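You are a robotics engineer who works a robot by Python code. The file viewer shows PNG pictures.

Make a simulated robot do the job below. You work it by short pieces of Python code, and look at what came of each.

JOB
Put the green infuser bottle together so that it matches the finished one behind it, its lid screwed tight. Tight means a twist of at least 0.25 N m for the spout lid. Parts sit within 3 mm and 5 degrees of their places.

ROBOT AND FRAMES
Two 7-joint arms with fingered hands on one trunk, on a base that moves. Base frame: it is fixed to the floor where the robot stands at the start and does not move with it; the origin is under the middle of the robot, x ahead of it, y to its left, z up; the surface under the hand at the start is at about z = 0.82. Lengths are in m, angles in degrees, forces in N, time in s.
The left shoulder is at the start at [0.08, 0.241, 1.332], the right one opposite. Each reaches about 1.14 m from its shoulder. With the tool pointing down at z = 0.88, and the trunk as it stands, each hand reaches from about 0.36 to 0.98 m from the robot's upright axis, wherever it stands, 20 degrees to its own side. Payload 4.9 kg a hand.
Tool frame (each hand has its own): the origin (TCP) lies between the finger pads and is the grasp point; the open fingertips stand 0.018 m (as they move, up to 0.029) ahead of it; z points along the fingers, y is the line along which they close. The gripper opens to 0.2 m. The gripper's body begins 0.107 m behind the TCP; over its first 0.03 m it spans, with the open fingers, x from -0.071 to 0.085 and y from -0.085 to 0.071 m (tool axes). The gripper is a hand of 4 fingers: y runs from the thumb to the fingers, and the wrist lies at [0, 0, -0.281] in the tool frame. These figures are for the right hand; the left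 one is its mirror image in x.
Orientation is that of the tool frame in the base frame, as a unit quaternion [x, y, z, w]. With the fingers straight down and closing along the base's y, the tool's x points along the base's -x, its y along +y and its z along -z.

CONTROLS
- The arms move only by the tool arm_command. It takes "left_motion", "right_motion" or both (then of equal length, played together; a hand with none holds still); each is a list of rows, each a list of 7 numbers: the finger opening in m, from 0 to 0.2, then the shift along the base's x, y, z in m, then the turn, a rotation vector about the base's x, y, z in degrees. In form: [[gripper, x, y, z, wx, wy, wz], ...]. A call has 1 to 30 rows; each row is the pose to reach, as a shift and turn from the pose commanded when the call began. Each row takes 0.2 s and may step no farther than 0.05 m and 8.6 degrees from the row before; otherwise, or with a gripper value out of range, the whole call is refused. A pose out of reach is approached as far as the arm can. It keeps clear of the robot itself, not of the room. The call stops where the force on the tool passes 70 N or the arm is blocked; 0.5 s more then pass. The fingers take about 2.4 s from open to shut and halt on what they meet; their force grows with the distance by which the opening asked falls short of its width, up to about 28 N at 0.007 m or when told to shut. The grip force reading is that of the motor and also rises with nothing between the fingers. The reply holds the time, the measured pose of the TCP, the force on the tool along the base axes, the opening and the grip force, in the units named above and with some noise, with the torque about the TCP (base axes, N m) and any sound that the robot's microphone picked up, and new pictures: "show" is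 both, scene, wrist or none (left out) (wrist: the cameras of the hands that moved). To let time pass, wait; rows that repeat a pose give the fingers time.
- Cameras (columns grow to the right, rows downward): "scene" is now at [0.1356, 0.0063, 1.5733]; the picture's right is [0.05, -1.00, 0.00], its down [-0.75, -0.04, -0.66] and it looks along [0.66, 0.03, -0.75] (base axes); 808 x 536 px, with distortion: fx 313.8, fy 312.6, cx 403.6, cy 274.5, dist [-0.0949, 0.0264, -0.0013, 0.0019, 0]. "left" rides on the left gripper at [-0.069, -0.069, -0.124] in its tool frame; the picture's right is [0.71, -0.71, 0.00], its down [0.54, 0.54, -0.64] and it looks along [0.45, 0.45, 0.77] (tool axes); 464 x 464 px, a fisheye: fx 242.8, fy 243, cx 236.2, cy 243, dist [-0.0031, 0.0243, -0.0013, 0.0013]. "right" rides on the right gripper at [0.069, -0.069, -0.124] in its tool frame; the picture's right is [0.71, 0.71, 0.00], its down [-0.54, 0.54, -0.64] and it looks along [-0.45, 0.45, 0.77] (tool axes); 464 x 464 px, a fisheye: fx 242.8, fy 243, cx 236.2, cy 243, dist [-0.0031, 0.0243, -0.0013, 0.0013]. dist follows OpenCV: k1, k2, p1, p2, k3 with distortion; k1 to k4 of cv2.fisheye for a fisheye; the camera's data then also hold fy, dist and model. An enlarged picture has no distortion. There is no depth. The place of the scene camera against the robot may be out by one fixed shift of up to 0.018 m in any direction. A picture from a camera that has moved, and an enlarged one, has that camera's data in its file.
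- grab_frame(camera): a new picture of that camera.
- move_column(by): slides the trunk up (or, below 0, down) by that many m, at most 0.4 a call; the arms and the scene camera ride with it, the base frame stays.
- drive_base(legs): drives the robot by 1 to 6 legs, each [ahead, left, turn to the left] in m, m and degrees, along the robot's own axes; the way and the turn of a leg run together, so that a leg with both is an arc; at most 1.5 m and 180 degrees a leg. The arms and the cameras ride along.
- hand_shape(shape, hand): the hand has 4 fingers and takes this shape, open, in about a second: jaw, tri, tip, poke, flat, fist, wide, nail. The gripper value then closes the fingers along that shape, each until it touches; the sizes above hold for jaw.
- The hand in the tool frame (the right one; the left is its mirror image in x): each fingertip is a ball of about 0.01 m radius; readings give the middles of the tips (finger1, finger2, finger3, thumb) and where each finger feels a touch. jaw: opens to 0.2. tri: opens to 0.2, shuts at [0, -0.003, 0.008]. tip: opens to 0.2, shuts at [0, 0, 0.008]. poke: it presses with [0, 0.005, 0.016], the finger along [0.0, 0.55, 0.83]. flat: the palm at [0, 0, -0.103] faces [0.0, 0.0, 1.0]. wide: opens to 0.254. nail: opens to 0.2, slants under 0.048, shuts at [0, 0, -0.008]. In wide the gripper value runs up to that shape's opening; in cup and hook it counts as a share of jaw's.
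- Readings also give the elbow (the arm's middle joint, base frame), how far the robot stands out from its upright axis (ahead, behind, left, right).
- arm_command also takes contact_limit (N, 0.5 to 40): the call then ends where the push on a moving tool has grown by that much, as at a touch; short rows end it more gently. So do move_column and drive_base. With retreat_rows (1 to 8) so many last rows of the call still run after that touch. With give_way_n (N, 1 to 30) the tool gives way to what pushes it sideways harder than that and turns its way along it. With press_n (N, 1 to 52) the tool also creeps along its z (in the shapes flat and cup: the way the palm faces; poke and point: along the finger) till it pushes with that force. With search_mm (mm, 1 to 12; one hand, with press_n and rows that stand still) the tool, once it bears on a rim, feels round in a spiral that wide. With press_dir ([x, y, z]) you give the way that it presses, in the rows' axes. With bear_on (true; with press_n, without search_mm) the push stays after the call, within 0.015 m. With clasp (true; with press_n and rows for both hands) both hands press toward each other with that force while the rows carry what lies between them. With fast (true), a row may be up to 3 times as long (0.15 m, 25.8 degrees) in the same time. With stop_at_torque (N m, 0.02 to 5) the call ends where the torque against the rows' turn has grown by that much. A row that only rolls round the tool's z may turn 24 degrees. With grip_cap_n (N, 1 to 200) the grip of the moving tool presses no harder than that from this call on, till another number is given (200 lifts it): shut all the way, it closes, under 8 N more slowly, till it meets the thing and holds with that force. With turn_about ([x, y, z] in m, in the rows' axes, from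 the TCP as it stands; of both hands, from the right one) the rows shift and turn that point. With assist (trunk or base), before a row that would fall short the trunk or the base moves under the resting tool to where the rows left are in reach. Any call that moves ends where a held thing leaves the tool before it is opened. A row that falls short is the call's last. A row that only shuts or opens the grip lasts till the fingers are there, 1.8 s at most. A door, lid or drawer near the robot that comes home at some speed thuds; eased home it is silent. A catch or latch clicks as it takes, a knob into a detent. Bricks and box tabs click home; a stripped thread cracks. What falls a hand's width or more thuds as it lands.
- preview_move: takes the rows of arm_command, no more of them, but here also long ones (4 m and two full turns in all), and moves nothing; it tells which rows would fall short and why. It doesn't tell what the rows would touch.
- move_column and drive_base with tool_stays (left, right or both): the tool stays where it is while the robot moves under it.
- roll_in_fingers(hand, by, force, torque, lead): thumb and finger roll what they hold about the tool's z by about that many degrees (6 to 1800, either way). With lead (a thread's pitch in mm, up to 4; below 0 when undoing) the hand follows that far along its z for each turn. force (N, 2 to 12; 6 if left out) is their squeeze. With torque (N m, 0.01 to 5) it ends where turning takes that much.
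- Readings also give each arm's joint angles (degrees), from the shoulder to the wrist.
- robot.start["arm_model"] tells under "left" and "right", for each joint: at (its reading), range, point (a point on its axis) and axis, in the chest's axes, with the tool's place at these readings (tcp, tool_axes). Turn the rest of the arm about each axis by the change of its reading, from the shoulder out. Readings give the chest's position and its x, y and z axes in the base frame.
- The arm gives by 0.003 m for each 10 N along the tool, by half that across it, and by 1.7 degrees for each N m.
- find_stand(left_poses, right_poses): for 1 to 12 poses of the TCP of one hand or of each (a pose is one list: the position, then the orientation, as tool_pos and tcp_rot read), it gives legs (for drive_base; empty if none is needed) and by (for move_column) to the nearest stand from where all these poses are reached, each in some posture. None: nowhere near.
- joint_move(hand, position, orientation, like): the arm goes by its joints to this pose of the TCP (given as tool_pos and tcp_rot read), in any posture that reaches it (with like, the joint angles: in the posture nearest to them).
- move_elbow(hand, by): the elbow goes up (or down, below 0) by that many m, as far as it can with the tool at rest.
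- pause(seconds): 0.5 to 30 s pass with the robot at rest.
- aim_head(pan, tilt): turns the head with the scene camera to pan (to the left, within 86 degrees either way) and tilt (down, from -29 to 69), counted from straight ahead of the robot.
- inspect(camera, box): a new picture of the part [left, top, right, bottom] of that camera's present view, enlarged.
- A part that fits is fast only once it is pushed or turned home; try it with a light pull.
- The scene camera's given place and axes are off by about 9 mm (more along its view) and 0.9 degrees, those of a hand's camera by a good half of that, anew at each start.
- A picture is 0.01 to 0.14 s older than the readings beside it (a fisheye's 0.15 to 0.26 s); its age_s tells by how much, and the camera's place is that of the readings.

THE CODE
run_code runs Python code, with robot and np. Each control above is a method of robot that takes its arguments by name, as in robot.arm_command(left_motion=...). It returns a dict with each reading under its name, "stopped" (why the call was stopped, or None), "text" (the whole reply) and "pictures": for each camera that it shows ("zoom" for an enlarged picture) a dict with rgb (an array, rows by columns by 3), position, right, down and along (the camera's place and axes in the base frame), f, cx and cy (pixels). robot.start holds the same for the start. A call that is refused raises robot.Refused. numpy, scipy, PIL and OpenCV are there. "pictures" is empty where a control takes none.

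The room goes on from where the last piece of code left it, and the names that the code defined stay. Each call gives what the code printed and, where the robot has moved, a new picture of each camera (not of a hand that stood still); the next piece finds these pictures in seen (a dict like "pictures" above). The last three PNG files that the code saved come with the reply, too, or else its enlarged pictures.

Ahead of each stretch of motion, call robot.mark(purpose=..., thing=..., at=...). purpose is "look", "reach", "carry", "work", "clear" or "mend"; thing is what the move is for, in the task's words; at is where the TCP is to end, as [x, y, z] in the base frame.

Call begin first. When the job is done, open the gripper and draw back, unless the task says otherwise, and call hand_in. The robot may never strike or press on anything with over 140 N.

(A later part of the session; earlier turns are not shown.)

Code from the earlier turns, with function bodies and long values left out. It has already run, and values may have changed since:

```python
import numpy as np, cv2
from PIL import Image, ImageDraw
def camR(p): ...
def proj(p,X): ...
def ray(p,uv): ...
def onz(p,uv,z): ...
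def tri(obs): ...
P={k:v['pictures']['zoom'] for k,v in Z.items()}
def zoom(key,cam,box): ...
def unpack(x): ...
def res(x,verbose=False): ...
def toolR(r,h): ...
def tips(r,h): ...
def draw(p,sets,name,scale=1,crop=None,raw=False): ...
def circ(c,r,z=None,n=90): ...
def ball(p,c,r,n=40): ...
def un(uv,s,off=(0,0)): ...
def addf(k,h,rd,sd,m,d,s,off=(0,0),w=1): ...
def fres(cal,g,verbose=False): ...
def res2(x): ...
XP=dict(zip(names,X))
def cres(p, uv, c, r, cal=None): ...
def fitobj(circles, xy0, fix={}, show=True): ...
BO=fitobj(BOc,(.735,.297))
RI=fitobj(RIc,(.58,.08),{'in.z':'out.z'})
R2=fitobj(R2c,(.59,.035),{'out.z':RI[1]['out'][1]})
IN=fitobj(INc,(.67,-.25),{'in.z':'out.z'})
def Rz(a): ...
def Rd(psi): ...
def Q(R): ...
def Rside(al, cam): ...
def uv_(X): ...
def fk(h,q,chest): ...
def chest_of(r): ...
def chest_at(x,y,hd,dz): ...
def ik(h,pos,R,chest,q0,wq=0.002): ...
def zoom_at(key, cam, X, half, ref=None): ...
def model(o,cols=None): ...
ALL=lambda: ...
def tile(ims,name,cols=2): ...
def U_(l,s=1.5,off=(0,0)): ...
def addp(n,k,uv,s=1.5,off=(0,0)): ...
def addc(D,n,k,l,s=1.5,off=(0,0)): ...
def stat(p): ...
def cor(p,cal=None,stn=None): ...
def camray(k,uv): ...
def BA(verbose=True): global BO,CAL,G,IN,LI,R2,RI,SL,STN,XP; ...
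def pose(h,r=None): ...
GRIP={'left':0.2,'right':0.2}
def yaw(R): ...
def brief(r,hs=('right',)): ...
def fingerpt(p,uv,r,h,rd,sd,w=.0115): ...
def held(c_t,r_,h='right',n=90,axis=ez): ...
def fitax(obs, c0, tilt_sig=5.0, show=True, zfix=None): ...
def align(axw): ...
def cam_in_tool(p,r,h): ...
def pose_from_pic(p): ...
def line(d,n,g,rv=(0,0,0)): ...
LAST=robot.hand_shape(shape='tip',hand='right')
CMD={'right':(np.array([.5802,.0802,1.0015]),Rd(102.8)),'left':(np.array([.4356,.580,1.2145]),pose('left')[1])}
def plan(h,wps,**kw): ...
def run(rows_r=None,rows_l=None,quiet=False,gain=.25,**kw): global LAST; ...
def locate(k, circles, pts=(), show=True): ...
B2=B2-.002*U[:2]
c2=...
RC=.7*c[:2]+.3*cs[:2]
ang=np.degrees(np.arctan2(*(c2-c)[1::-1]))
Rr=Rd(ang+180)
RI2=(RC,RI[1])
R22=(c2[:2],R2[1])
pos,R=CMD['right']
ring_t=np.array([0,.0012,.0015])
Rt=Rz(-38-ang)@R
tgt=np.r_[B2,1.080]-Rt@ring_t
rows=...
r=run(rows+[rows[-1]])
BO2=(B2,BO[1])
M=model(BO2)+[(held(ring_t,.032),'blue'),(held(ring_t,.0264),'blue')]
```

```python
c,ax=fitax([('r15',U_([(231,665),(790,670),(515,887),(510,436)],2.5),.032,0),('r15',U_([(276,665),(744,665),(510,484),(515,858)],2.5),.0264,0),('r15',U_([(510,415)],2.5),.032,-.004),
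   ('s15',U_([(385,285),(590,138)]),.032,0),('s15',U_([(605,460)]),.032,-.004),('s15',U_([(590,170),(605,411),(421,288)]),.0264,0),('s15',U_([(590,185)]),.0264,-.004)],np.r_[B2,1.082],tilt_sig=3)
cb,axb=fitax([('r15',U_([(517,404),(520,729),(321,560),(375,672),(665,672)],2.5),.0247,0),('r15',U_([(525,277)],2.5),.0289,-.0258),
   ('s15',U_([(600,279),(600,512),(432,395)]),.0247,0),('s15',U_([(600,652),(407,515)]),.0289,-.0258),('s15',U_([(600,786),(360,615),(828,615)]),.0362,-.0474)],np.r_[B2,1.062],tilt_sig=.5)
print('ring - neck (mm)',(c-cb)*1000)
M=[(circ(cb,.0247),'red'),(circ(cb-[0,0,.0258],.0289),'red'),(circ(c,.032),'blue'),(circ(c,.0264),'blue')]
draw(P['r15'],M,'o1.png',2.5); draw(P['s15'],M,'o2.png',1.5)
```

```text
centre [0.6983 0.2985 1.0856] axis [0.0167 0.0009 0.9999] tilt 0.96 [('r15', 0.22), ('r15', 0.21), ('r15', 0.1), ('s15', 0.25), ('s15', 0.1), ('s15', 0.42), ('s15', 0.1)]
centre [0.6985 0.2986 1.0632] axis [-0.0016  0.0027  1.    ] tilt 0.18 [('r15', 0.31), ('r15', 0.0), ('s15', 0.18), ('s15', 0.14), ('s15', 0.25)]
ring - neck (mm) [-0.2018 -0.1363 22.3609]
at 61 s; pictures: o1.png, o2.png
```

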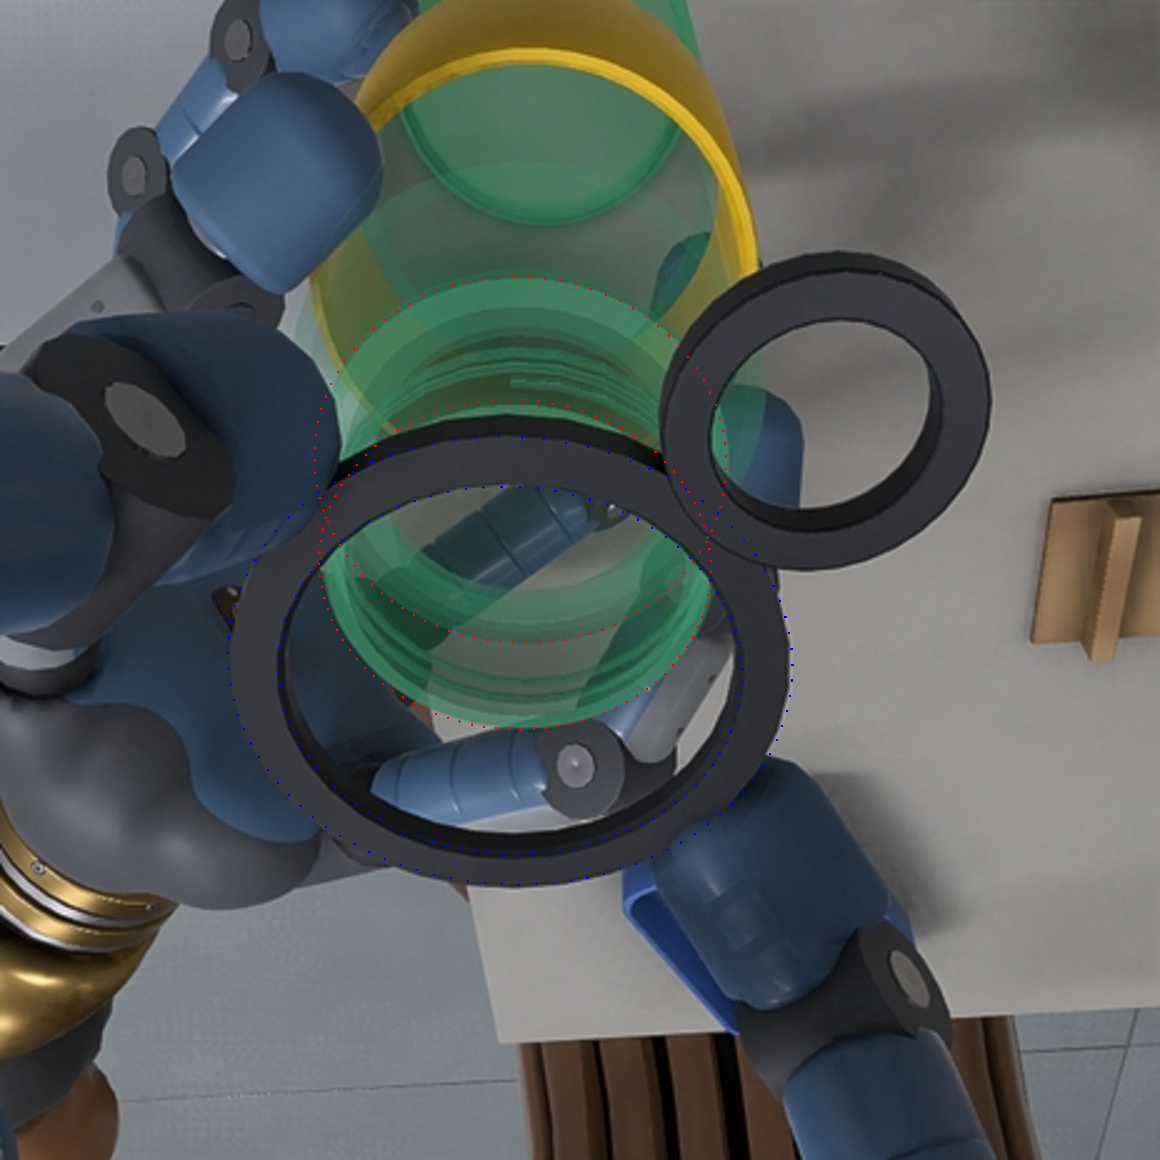

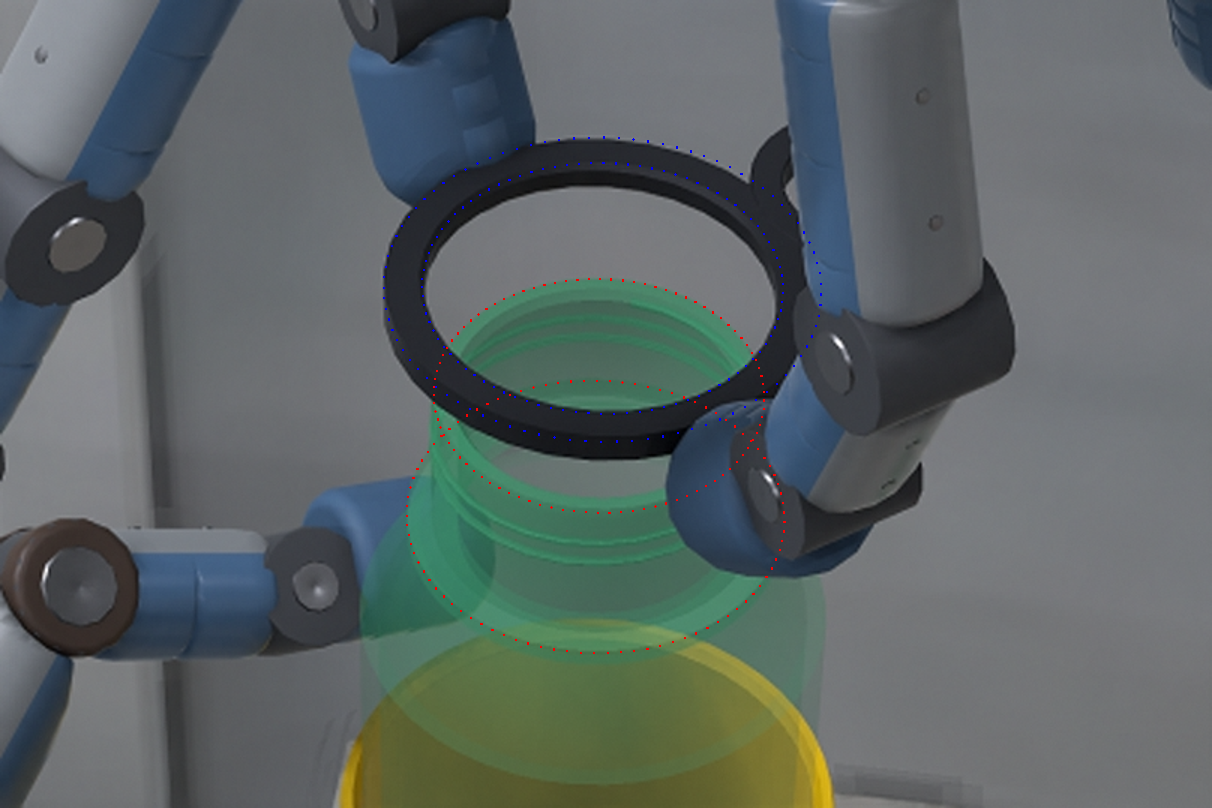

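```python
B2=cb[:2].copy(); BO2=(B2,BO[1])
r=run(line([.0002,.0001,-.047],16,0.0),contact_limit=3)
zoom('r16','right',[150,130,330,310]); zoom_at('s16','scene',np.r_[B2,1.045],.06)
M=model(BO2)+[(circ(B2,.032,1.0405),'blue')]
draw(P['r16'],M,'o1.png',2.5); draw(P['s16'],M,'o2.png',1.5)
```

```text
t 64.5 stopped: stopped in row 16 (right hand): the force on the tool changed by as much as was asked; the commanded pose now lies on the row's line, as far along as the tool got
  right pos [0.6993 0.2995 1.0391] yaw 141.9 z-axis [-0.002  0.005 -1.   ] F [-0.2, -0.1, 0.9] T [-0.03, -0.06, -0.05] w 0.0604 gf 11.8
   tips [[0.116, 0.0, 0.0059], [0.0003, 0.0404, 0.0076], [-0.1264, -0.0002, 0.0022], [-0.0007, -0.0382, 0.0076]] q [19.5, 81.9, -91.8, 82.3, 82.2, -86.8, -150.0] elbow [0.5965, -0.1075, 1.3495]
   ["right joints allow a turn about the tool's z of: [330.0, -20.0]", "stopped in row 16 (right hand): the force on the tool changed by as much as was asked; the commanded pose now lies on the row's line, as far along as the tool got", 'left_touch: [[-0.0574, 0.0013, 0.0082], [0.0003, 0.0532, 0.0069], [0.0504, 0.0, 0.0065], [0.006, -0.0566, 0.0078]]', 'right_touch: [-, [-0.0003, 0.0329, 0.008], -, [-0.0004, -0.0304, 0.0079]]']
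at 64 s; pictures: scene, right, o1.png, o2.png
```

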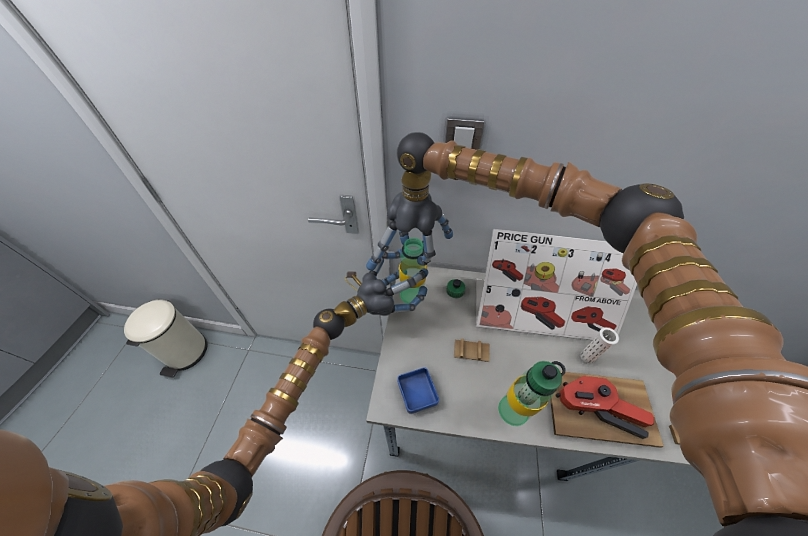

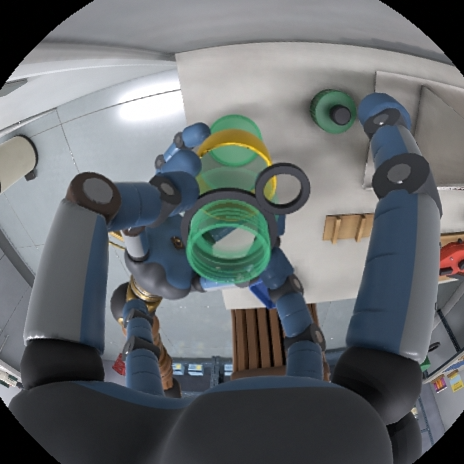

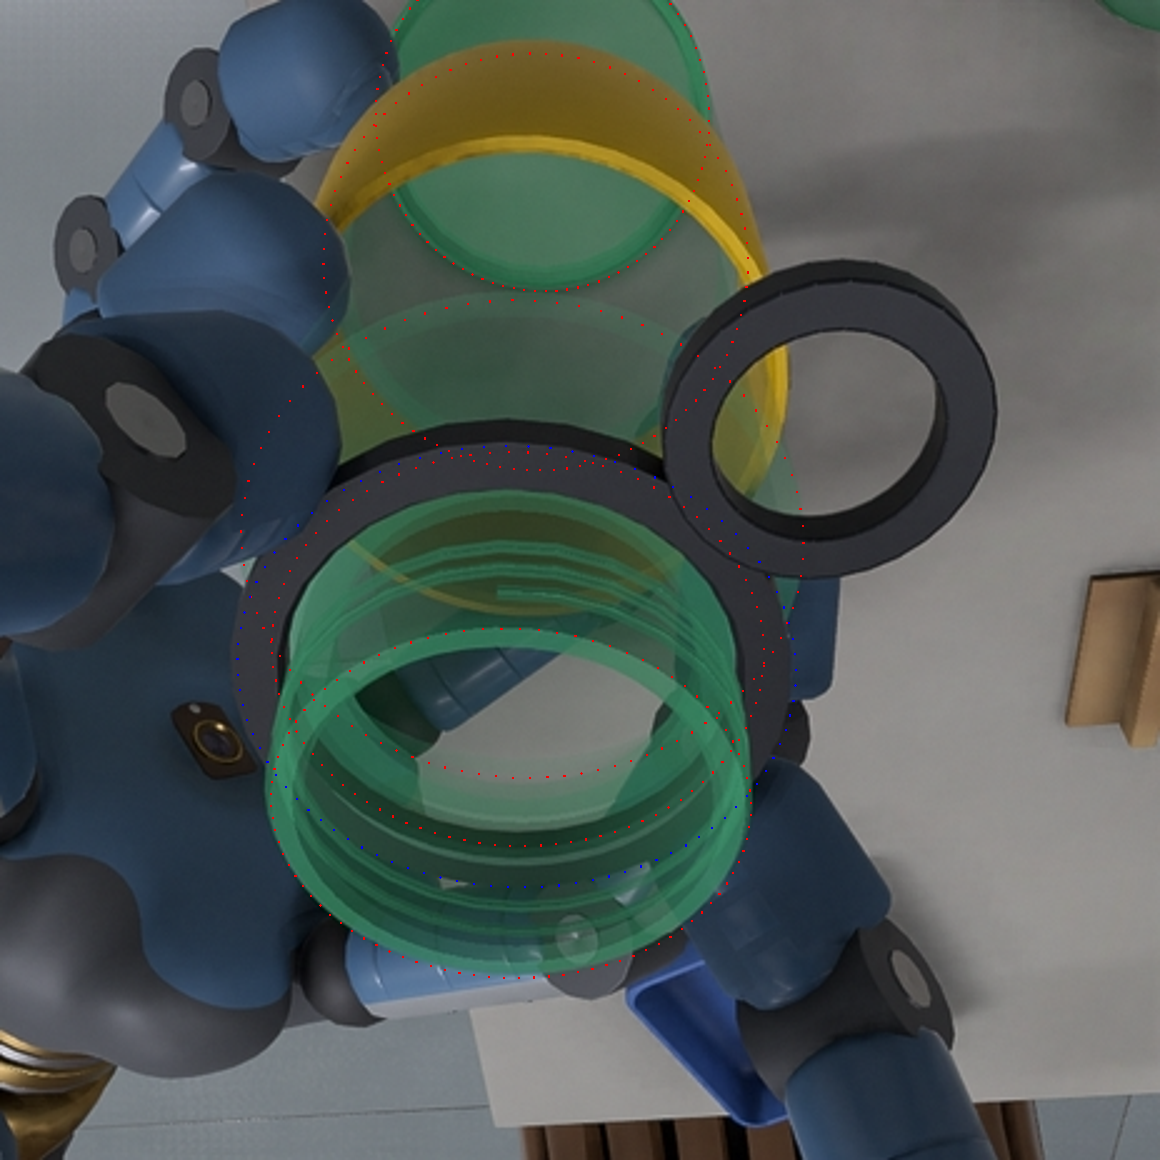

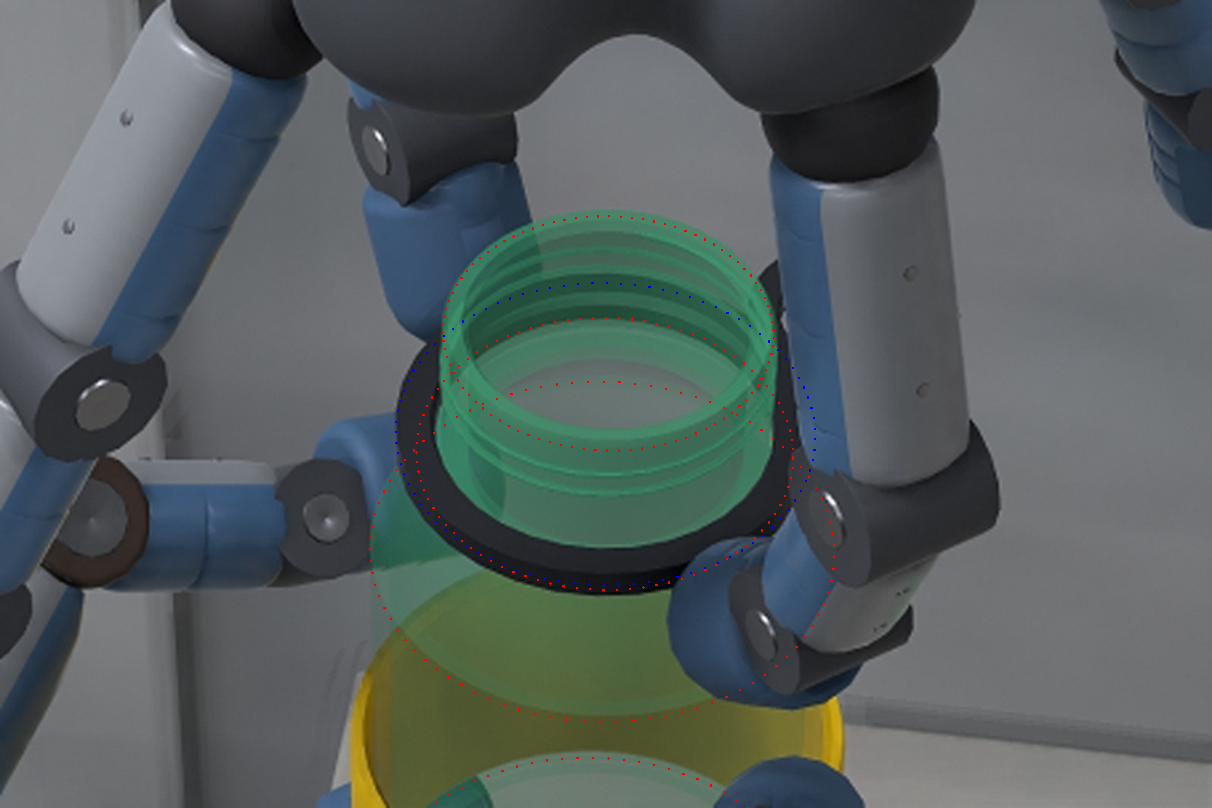

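```python
pos,R=CMD['right']
robot.mark(purpose='clear',thing='carry loop',at=[float(pos[0])-.01,float(pos[1])-.02,1.13])
r=run([[.088,0,0,0,0,0,0]],quiet=True)
r=run(plan('right',[(pos+[0,0,.05],R,.09),(pos+[-.01,-.02,.09],Rz(-8)@R,.12)],step=.028))
IC=IN[0]
robot.mark(purpose='reach',thing='white infuser',at=[float(IC[0]),float(IC[1]),.946])
LAST=robot.hand_shape(shape='jaw',hand='right'); GRIP['right']=.2
rows=plan('right',[([.635,.10,1.14],Rd(105),.15),([.645,-.13,1.11],Rd(72),.10),([IC[0]-.003,IC[1]+.012,1.04],Rd(58),.076),([*IC,.99],Rd(58),.076)],step=.04)
print(len(rows),robot.preview_move(right_motion=rows)['text'])
r=run(rows)
zoom('r17','right',[160,120,310,270]); zoom_at('s17','scene',np.r_[IC,.93],.09); zoom_at('s17b','scene',np.r_[B2,1.04],.06)
M=model(IN)
draw(P['r17'],M,'o1.png',2.5); draw(P['s17'],M+[(ball(P['s17'],t,.01),'yellow') for t in tips(LAST,'right')],'o2.png',1.5)
draw(P['s17b'],model(BO2)+[(circ(B2,.032,1.0405),'blue')],'o3.png',1.2)
```

```text
reading - expected (mm) [2.  0.5 1. ]
t 67.9 stopped: None
  right pos [0.6913 0.28   1.1301] yaw 134.1 z-axis [-0.001 -0.002 -1.   ] F [-0.8, 0.2, -0.3] T [-0.03, 0.01, -0.03] w 0.1183 gf 0.1
   tips [[0.1433, 0.0003, -0.0105], [-0.0003, 0.0688, 0.0085], [-0.1457, 0.0002, -0.0132], [-0.0002, -0.0685, 0.0084]] q [22.3, 87.4, -87.2, 87.9, 87.2, -92.6, -139.7] elbow [0.6027, -0.1298, 1.3943]
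   ["right joints allow a turn about the tool's z of: [310.0, -30.0]", 'left_touch: [[-0.0576, 0.0014, 0.0072], [0.0004, 0.053, 0.0068], [0.05, 0.0002, 0.006], [0.0049, -0.056, 0.0078]]']
18 every row is in reach
right fingertips at the last pose, as now bent (base frame): [[0.616, -0.343, 0.982], [0.582, -0.192, 0.981], [0.733, -0.156, 0.982], [0.767, -0.308, 0.981]]
  reading - expected (mm) [2.5 1.2 3.4]
t 73.6 stopped: None
  right pos [ 0.6762 -0.2484  0.9934] yaw 57.9 z-axis [-0.001  0.002 -1.   ] F [0.6, -0.5, 0.9] T [0.01, 0.01, -0.02] w 0.0765 gf 0.0
   tips [[0.0464, 0.0003, 0.0079], [0.0002, 0.0478, 0.0082], [-0.047, 0.0004, 0.0081], [0.0003, -0.0487, 0.0079]] q [85.4, 76.5, -98.5, 112.6, 74.1, -87.6, -100.4] elbow [0.3671, -0.5257, 1.303]
   ["right joints allow a turn about the tool's z of: [280.0, -70.0]", 'left_touch: [[-0.0569, 0.0014, 0.0094], [-0.0007, 0.0534, 0.0077], [0.0503, 0.0008, 0.0054], [0.0037, -0.0565, 0.0079]]']
at 74 s; pictures: scene, right, o1.png, o2.png, o3.png
```

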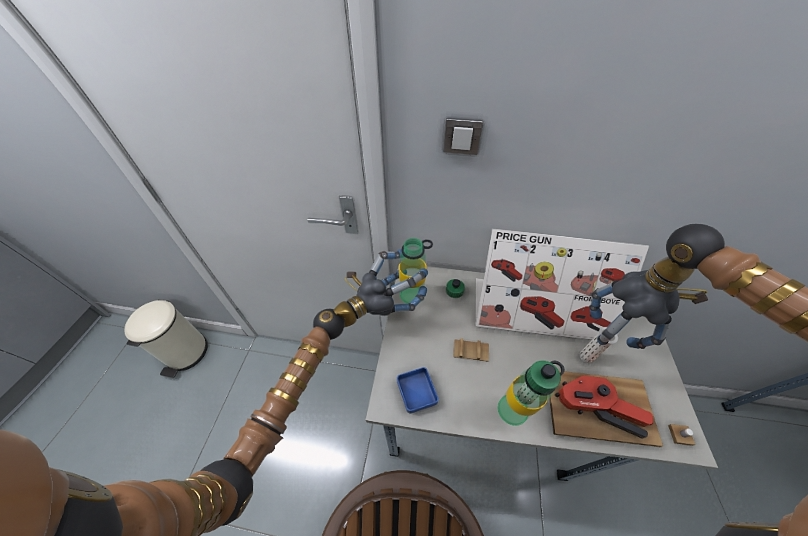

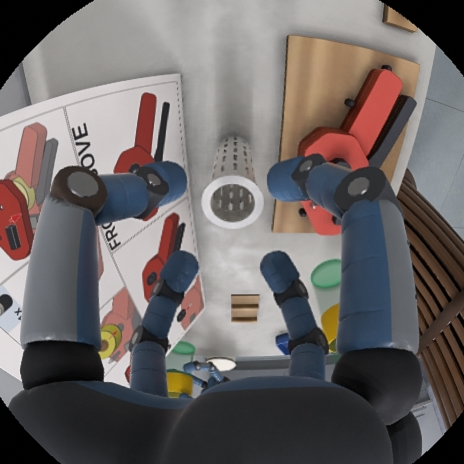

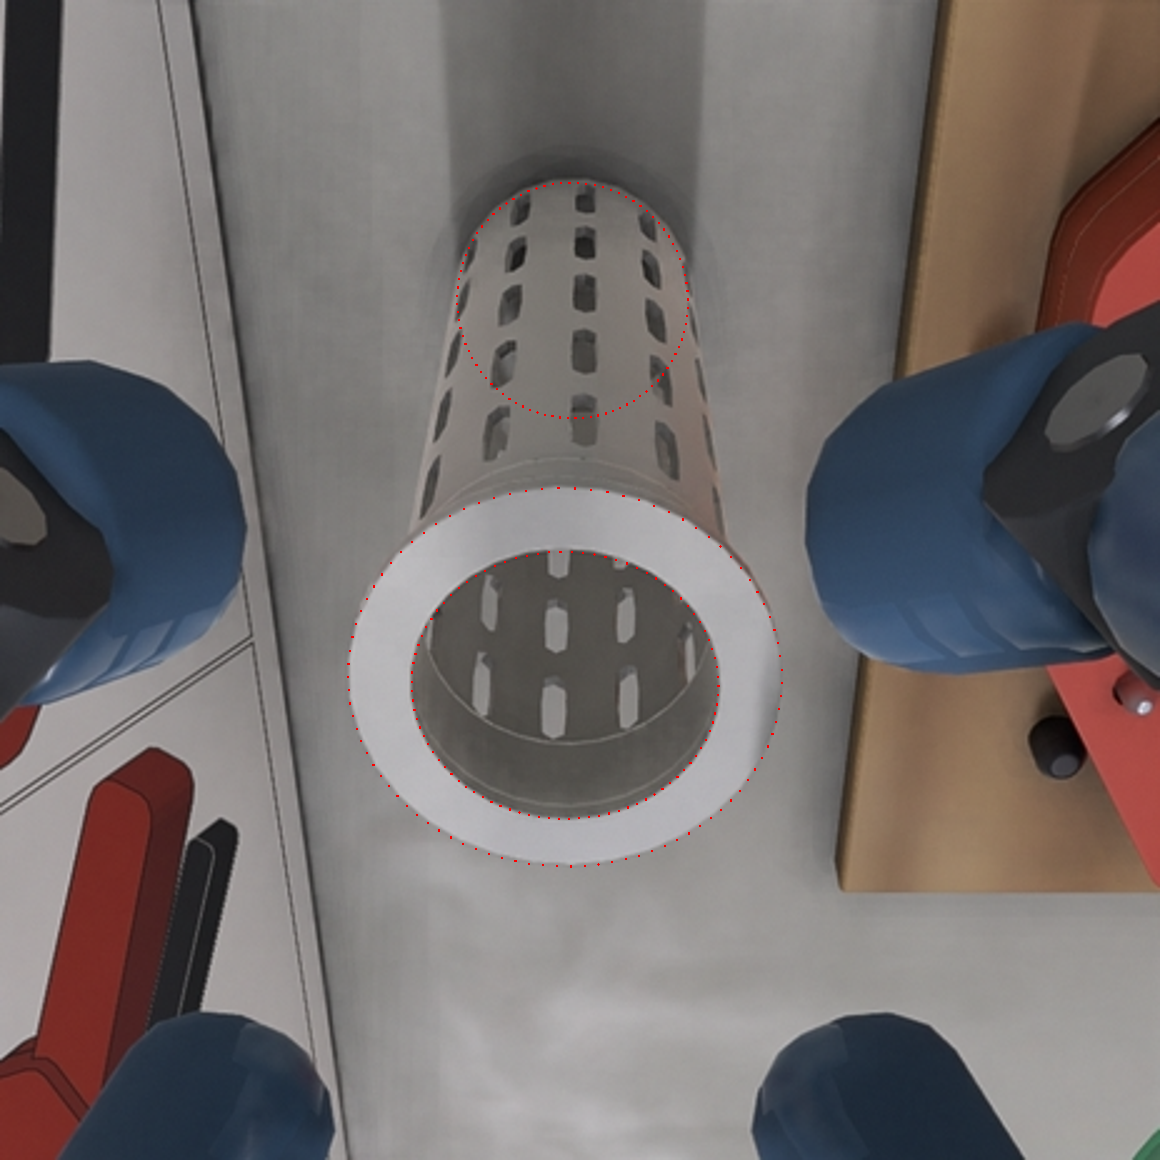

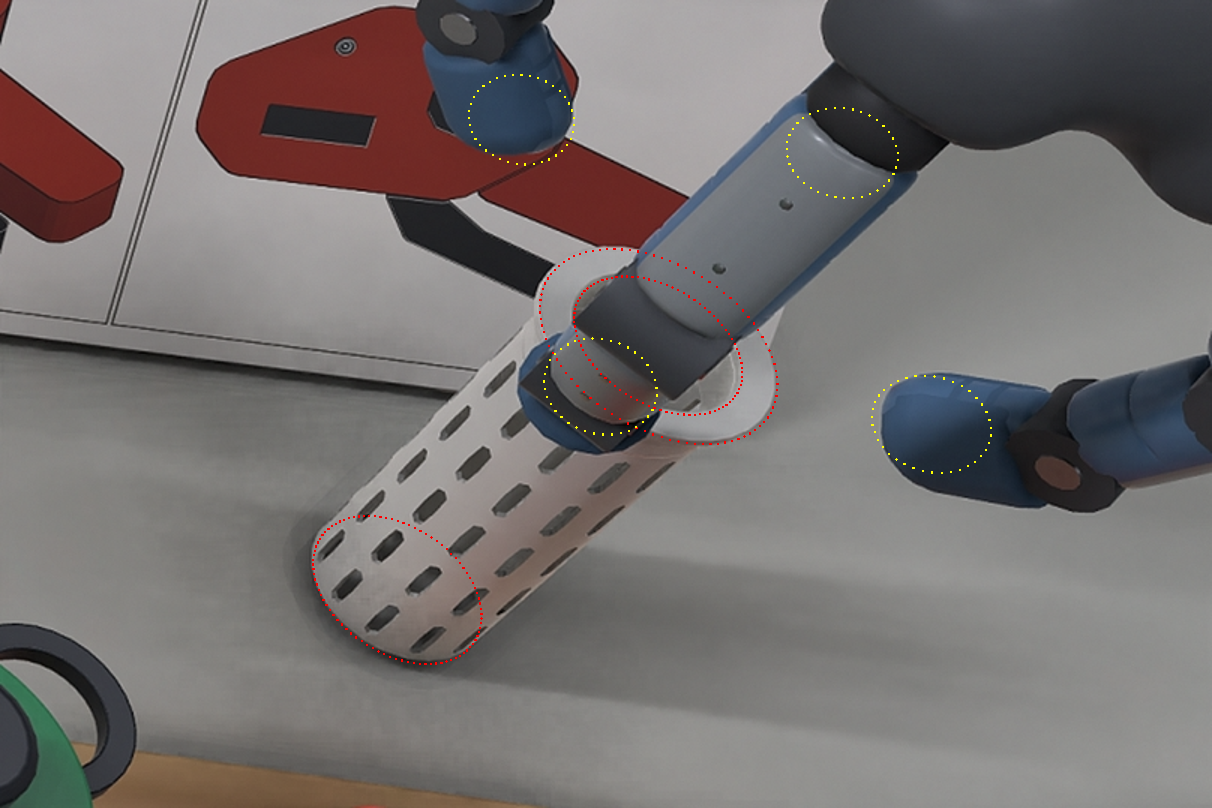

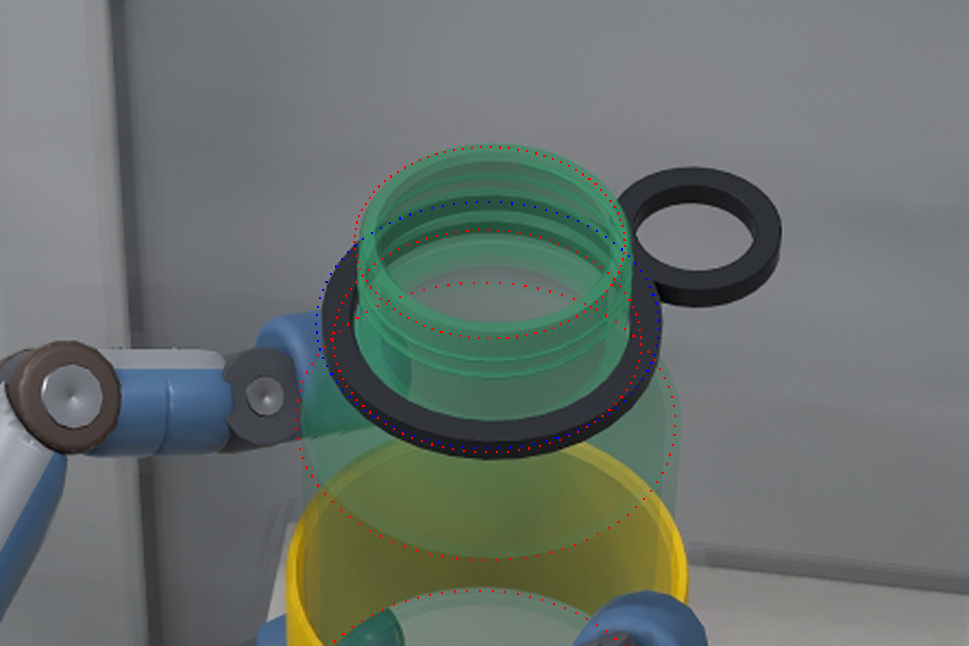

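```python
t=locate('r17',[(U_([(348,675),(781,678),(565,488),(567,865)],2.5),np.r_[IC,.9556],.0243),(U_([(412,683),(720,685),(565,549),(567,818)],2.5),np.r_[IC,.9556],.0172),(U_([(572,179)],2.5),np.r_[IC,.828],.0198)])
est=.5*t+.25*CMD['right'][0]+.25*pose('right')[0]; print(est); CMD['right']=(est,CMD['right'][1])
r=run(plan('right',[([*IC,.946],Rd(58),.068)],step=.016))
r=run([[0.0,0,0,0,0,0,0]]*2,grip_cap_n=14)
zoom('r18','right',[160,120,310,290]); zoom_at('s18','scene',np.r_[IC,.91],.09)
draw(P['r18'],M,'o1.png',2.5); draw(P['s18'],M,'o2.png',1.5)
```

```text
shift mm [-0.0565  0.4208 -0.3449] tcp [ 0.6761 -0.2486  0.9917] rms 0.41994729319823987
[ 0.6757 -0.2487  0.9919]
  reading - expected (mm) [ 0.2  0.2 -2.2]
t 75.1 stopped: None
  right pos [ 0.6739 -0.2494  0.9438] yaw 57.9 z-axis [-0.001  0.002 -1.   ] F [0.2, 0.1, 0.3] T [0.02, 0.01, -0.01] w 0.0678 gf 0.0
   tips [[0.0437, 0.0003, 0.0076], [-0.0002, 0.0424, 0.0083], [-0.0442, 0.0006, 0.0077], [0.0002, -0.0445, 0.0079]] q [85.5, 73.9, -102.6, 110.6, 70.3, -84.3, -101.1] elbow [0.3621, -0.5205, 1.2798]
   ["right joints allow a turn about the tool's z of: [290.0, -70.0]", 'left_touch: [[-0.0573, 0.0006, 0.0077], [-0.0002, 0.053, 0.0069], [0.0499, -0.0001, 0.0054], [0.0042, -0.0571, 0.0082]]']
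  reading - expected (mm) [ 0.1  0.3 -1.6]
t 77.2 stopped: None
  right pos [ 0.6738 -0.2493  0.9438] yaw 57.9 z-axis [-0.001  0.002 -1.   ] F [0.0, 0.5, -0.5] T [0.01, -0.02, -0.02] w 0.0353 gf 14.4
   tips [[0.0265, -0.0004, 0.0081], [0.0005, 0.0256, 0.0081], [-0.0262, 0.0, 0.0073], [-0.0002, -0.0272, 0.008]] q [85.5, 73.9, -102.6, 110.6, 70.3, -84.3, -101.1] elbow [0.3621, -0.5205, 1.2798]
   ["right joints allow a turn about the tool's z of: [290.0, -70.0]", 'left_touch: [[-0.0567, 0.0009, 0.008], [0.0006, 0.0532, 0.0073], [0.0491, 0.0, 0.0059], [0.0044, -0.0561, 0.0072]]', 'right_touch: [[0.0199, 0.001, 0.0087], [-0.0009, 0.0185, 0.0082], [-0.0201, -0.0014, 0.0078], [0.0008, -0.0205, 0.0082]]']
at 77 s; pictures: scene, right, o1.png, o2.png
```

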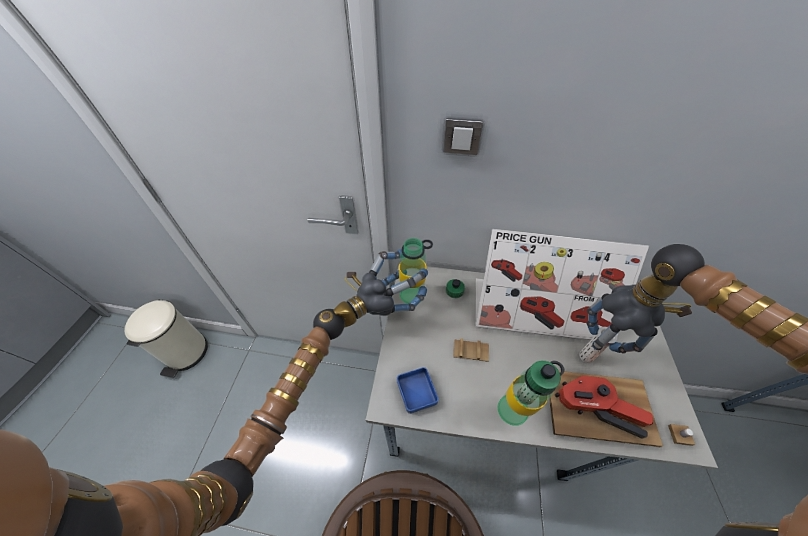

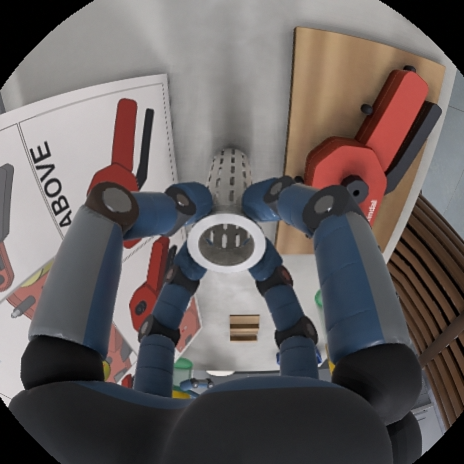

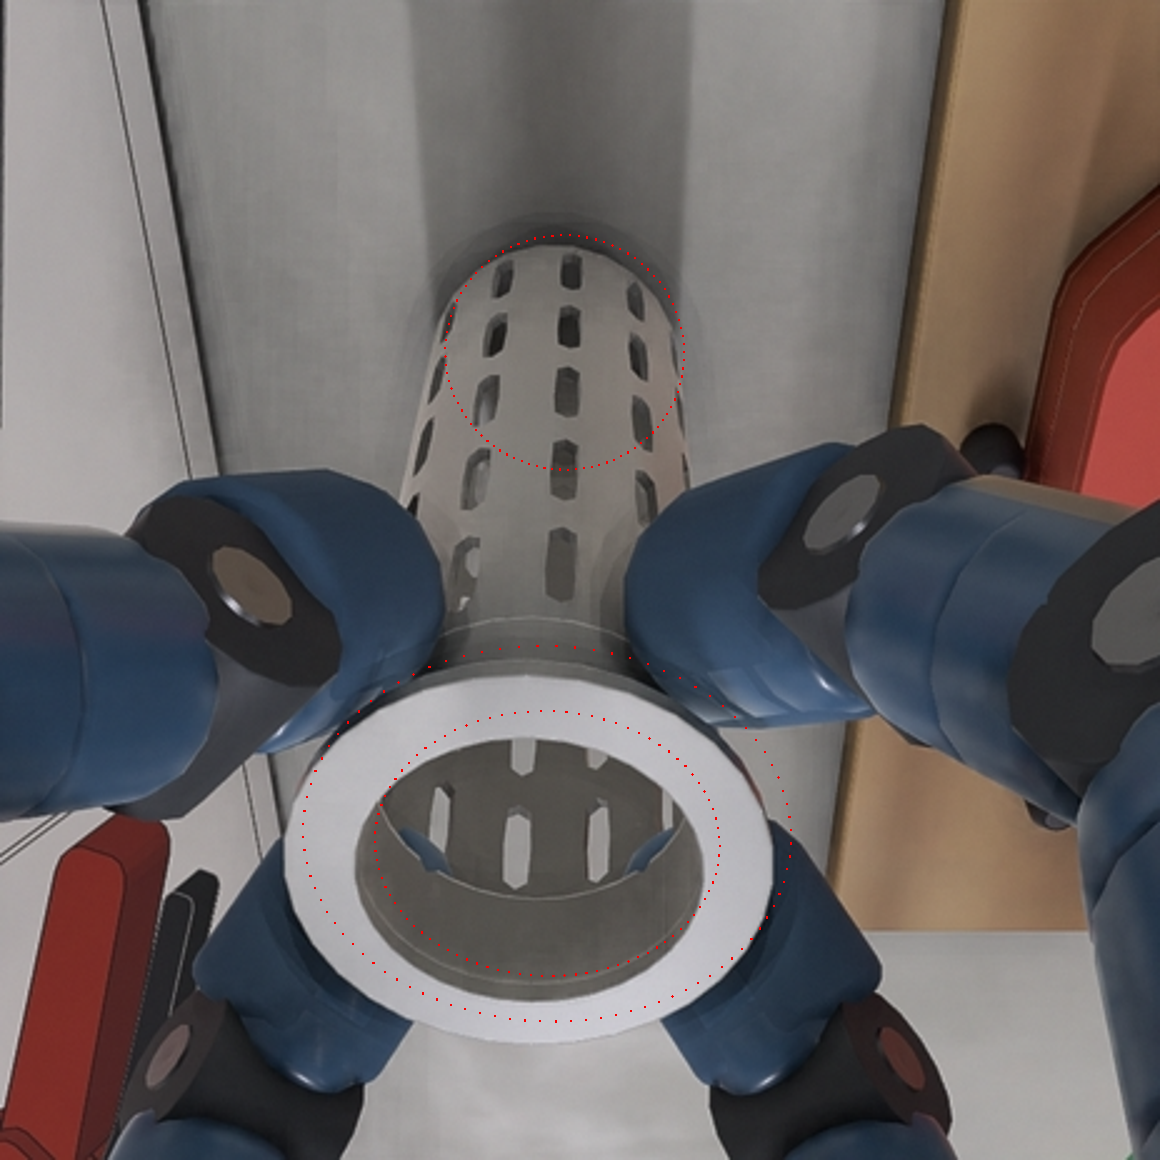

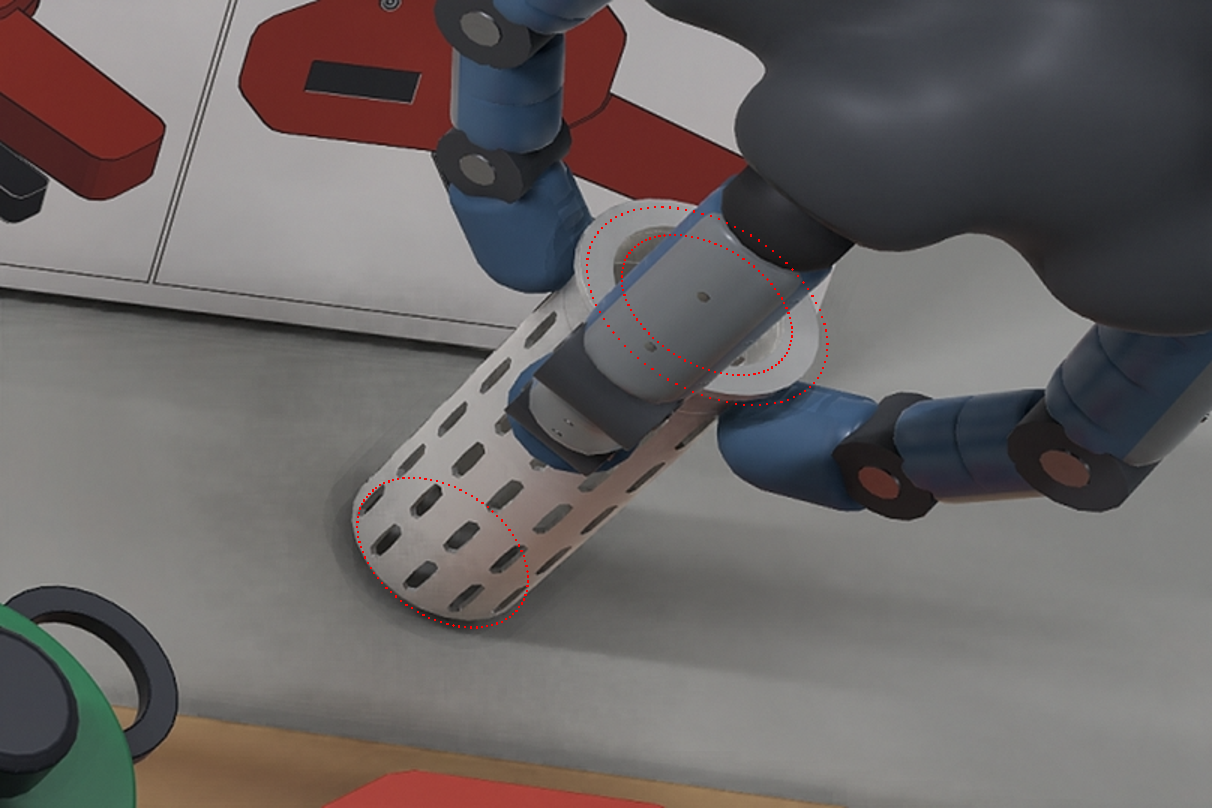

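```python
pos,R=CMD['right']
robot.mark(purpose='carry',thing='white infuser',at=[float(B2[0]),float(B2[1]),1.08])
off=np.array([.002,.0015,0])
tgt=np.r_[B2,1.199]-off
rows=plan('right',[(pos+[-.003,.004,.08],R,0),([.655,-.15,1.16],R,0),([.655,.08,1.215],R,0),([tgt[0]-.012,tgt[1]-.04,1.215],R,0),(tgt,R,0)],step=.038)
print(len(rows),robot.preview_move(right_motion=rows)['text'])
r=run(rows+[rows[-1]])
zoom('r19','right',[165,115,305,290]); zoom_at('s19','scene',np.r_[B2,1.125],.085); zoom_at('s19b','scene',np.r_[B2,1.075],.045)
pos,R=pose('right')
M=model(BO2)+[(circ(pos+off,.0243,pos[2]+.011),'blue'),(circ(pos+off,.0198,pos[2]-.1165),'blue')]
draw(P['r19'],M,'o1.png',2.5); draw(P['s19'],M,'o2.png',1.5); draw(P['s19b'],M,'o3.png',1.5)
```

```text
21 every row is in reach
right fingertips at the last pose, as now bent (base frame): [[0.681, 0.274, 1.19], [0.673, 0.31, 1.19], [0.709, 0.319, 1.19], [0.718, 0.282, 1.19]]
  reading - expected (mm) [-4.1 -3.3  0. ]
t 82.9 stopped: None
  right pos [0.6924 0.2938 1.199 ] yaw 57.9 z-axis [ 0.  0. -1.] F [0.6, -0.1, 0.1] T [-0.01, 0.01, 0.02] w 0.0353 gf 13.8
   tips [[0.0265, -0.0004, 0.0081], [0.0005, 0.0256, 0.0081], [-0.0262, 0.0, 0.0073], [-0.0002, -0.0272, 0.008]] q [20.0, 92.2, -83.9, 84.8, 91.5, -96.3, -64.0] elbow [0.6024, -0.1107, 1.4372]
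   ["right joints allow a turn about the tool's z of: [250.0, -100.0]", 'left_touch: [[-0.0574, 0.0007, 0.0078], [-0.0003, 0.0529, 0.0068], [0.0498, -0.0003, 0.0061], [0.0039, -0.0568, 0.0078]]', 'right_touch: [[0.0194, -0.0004, 0.008], [-0.0012, 0.0191, 0.0073], [-0.0198, -0.0015, 0.0084], [0.0006, -0.0211, 0.008]]']
at 83 s; pictures: scene, right, o1.png, o2.png, o3.png
```

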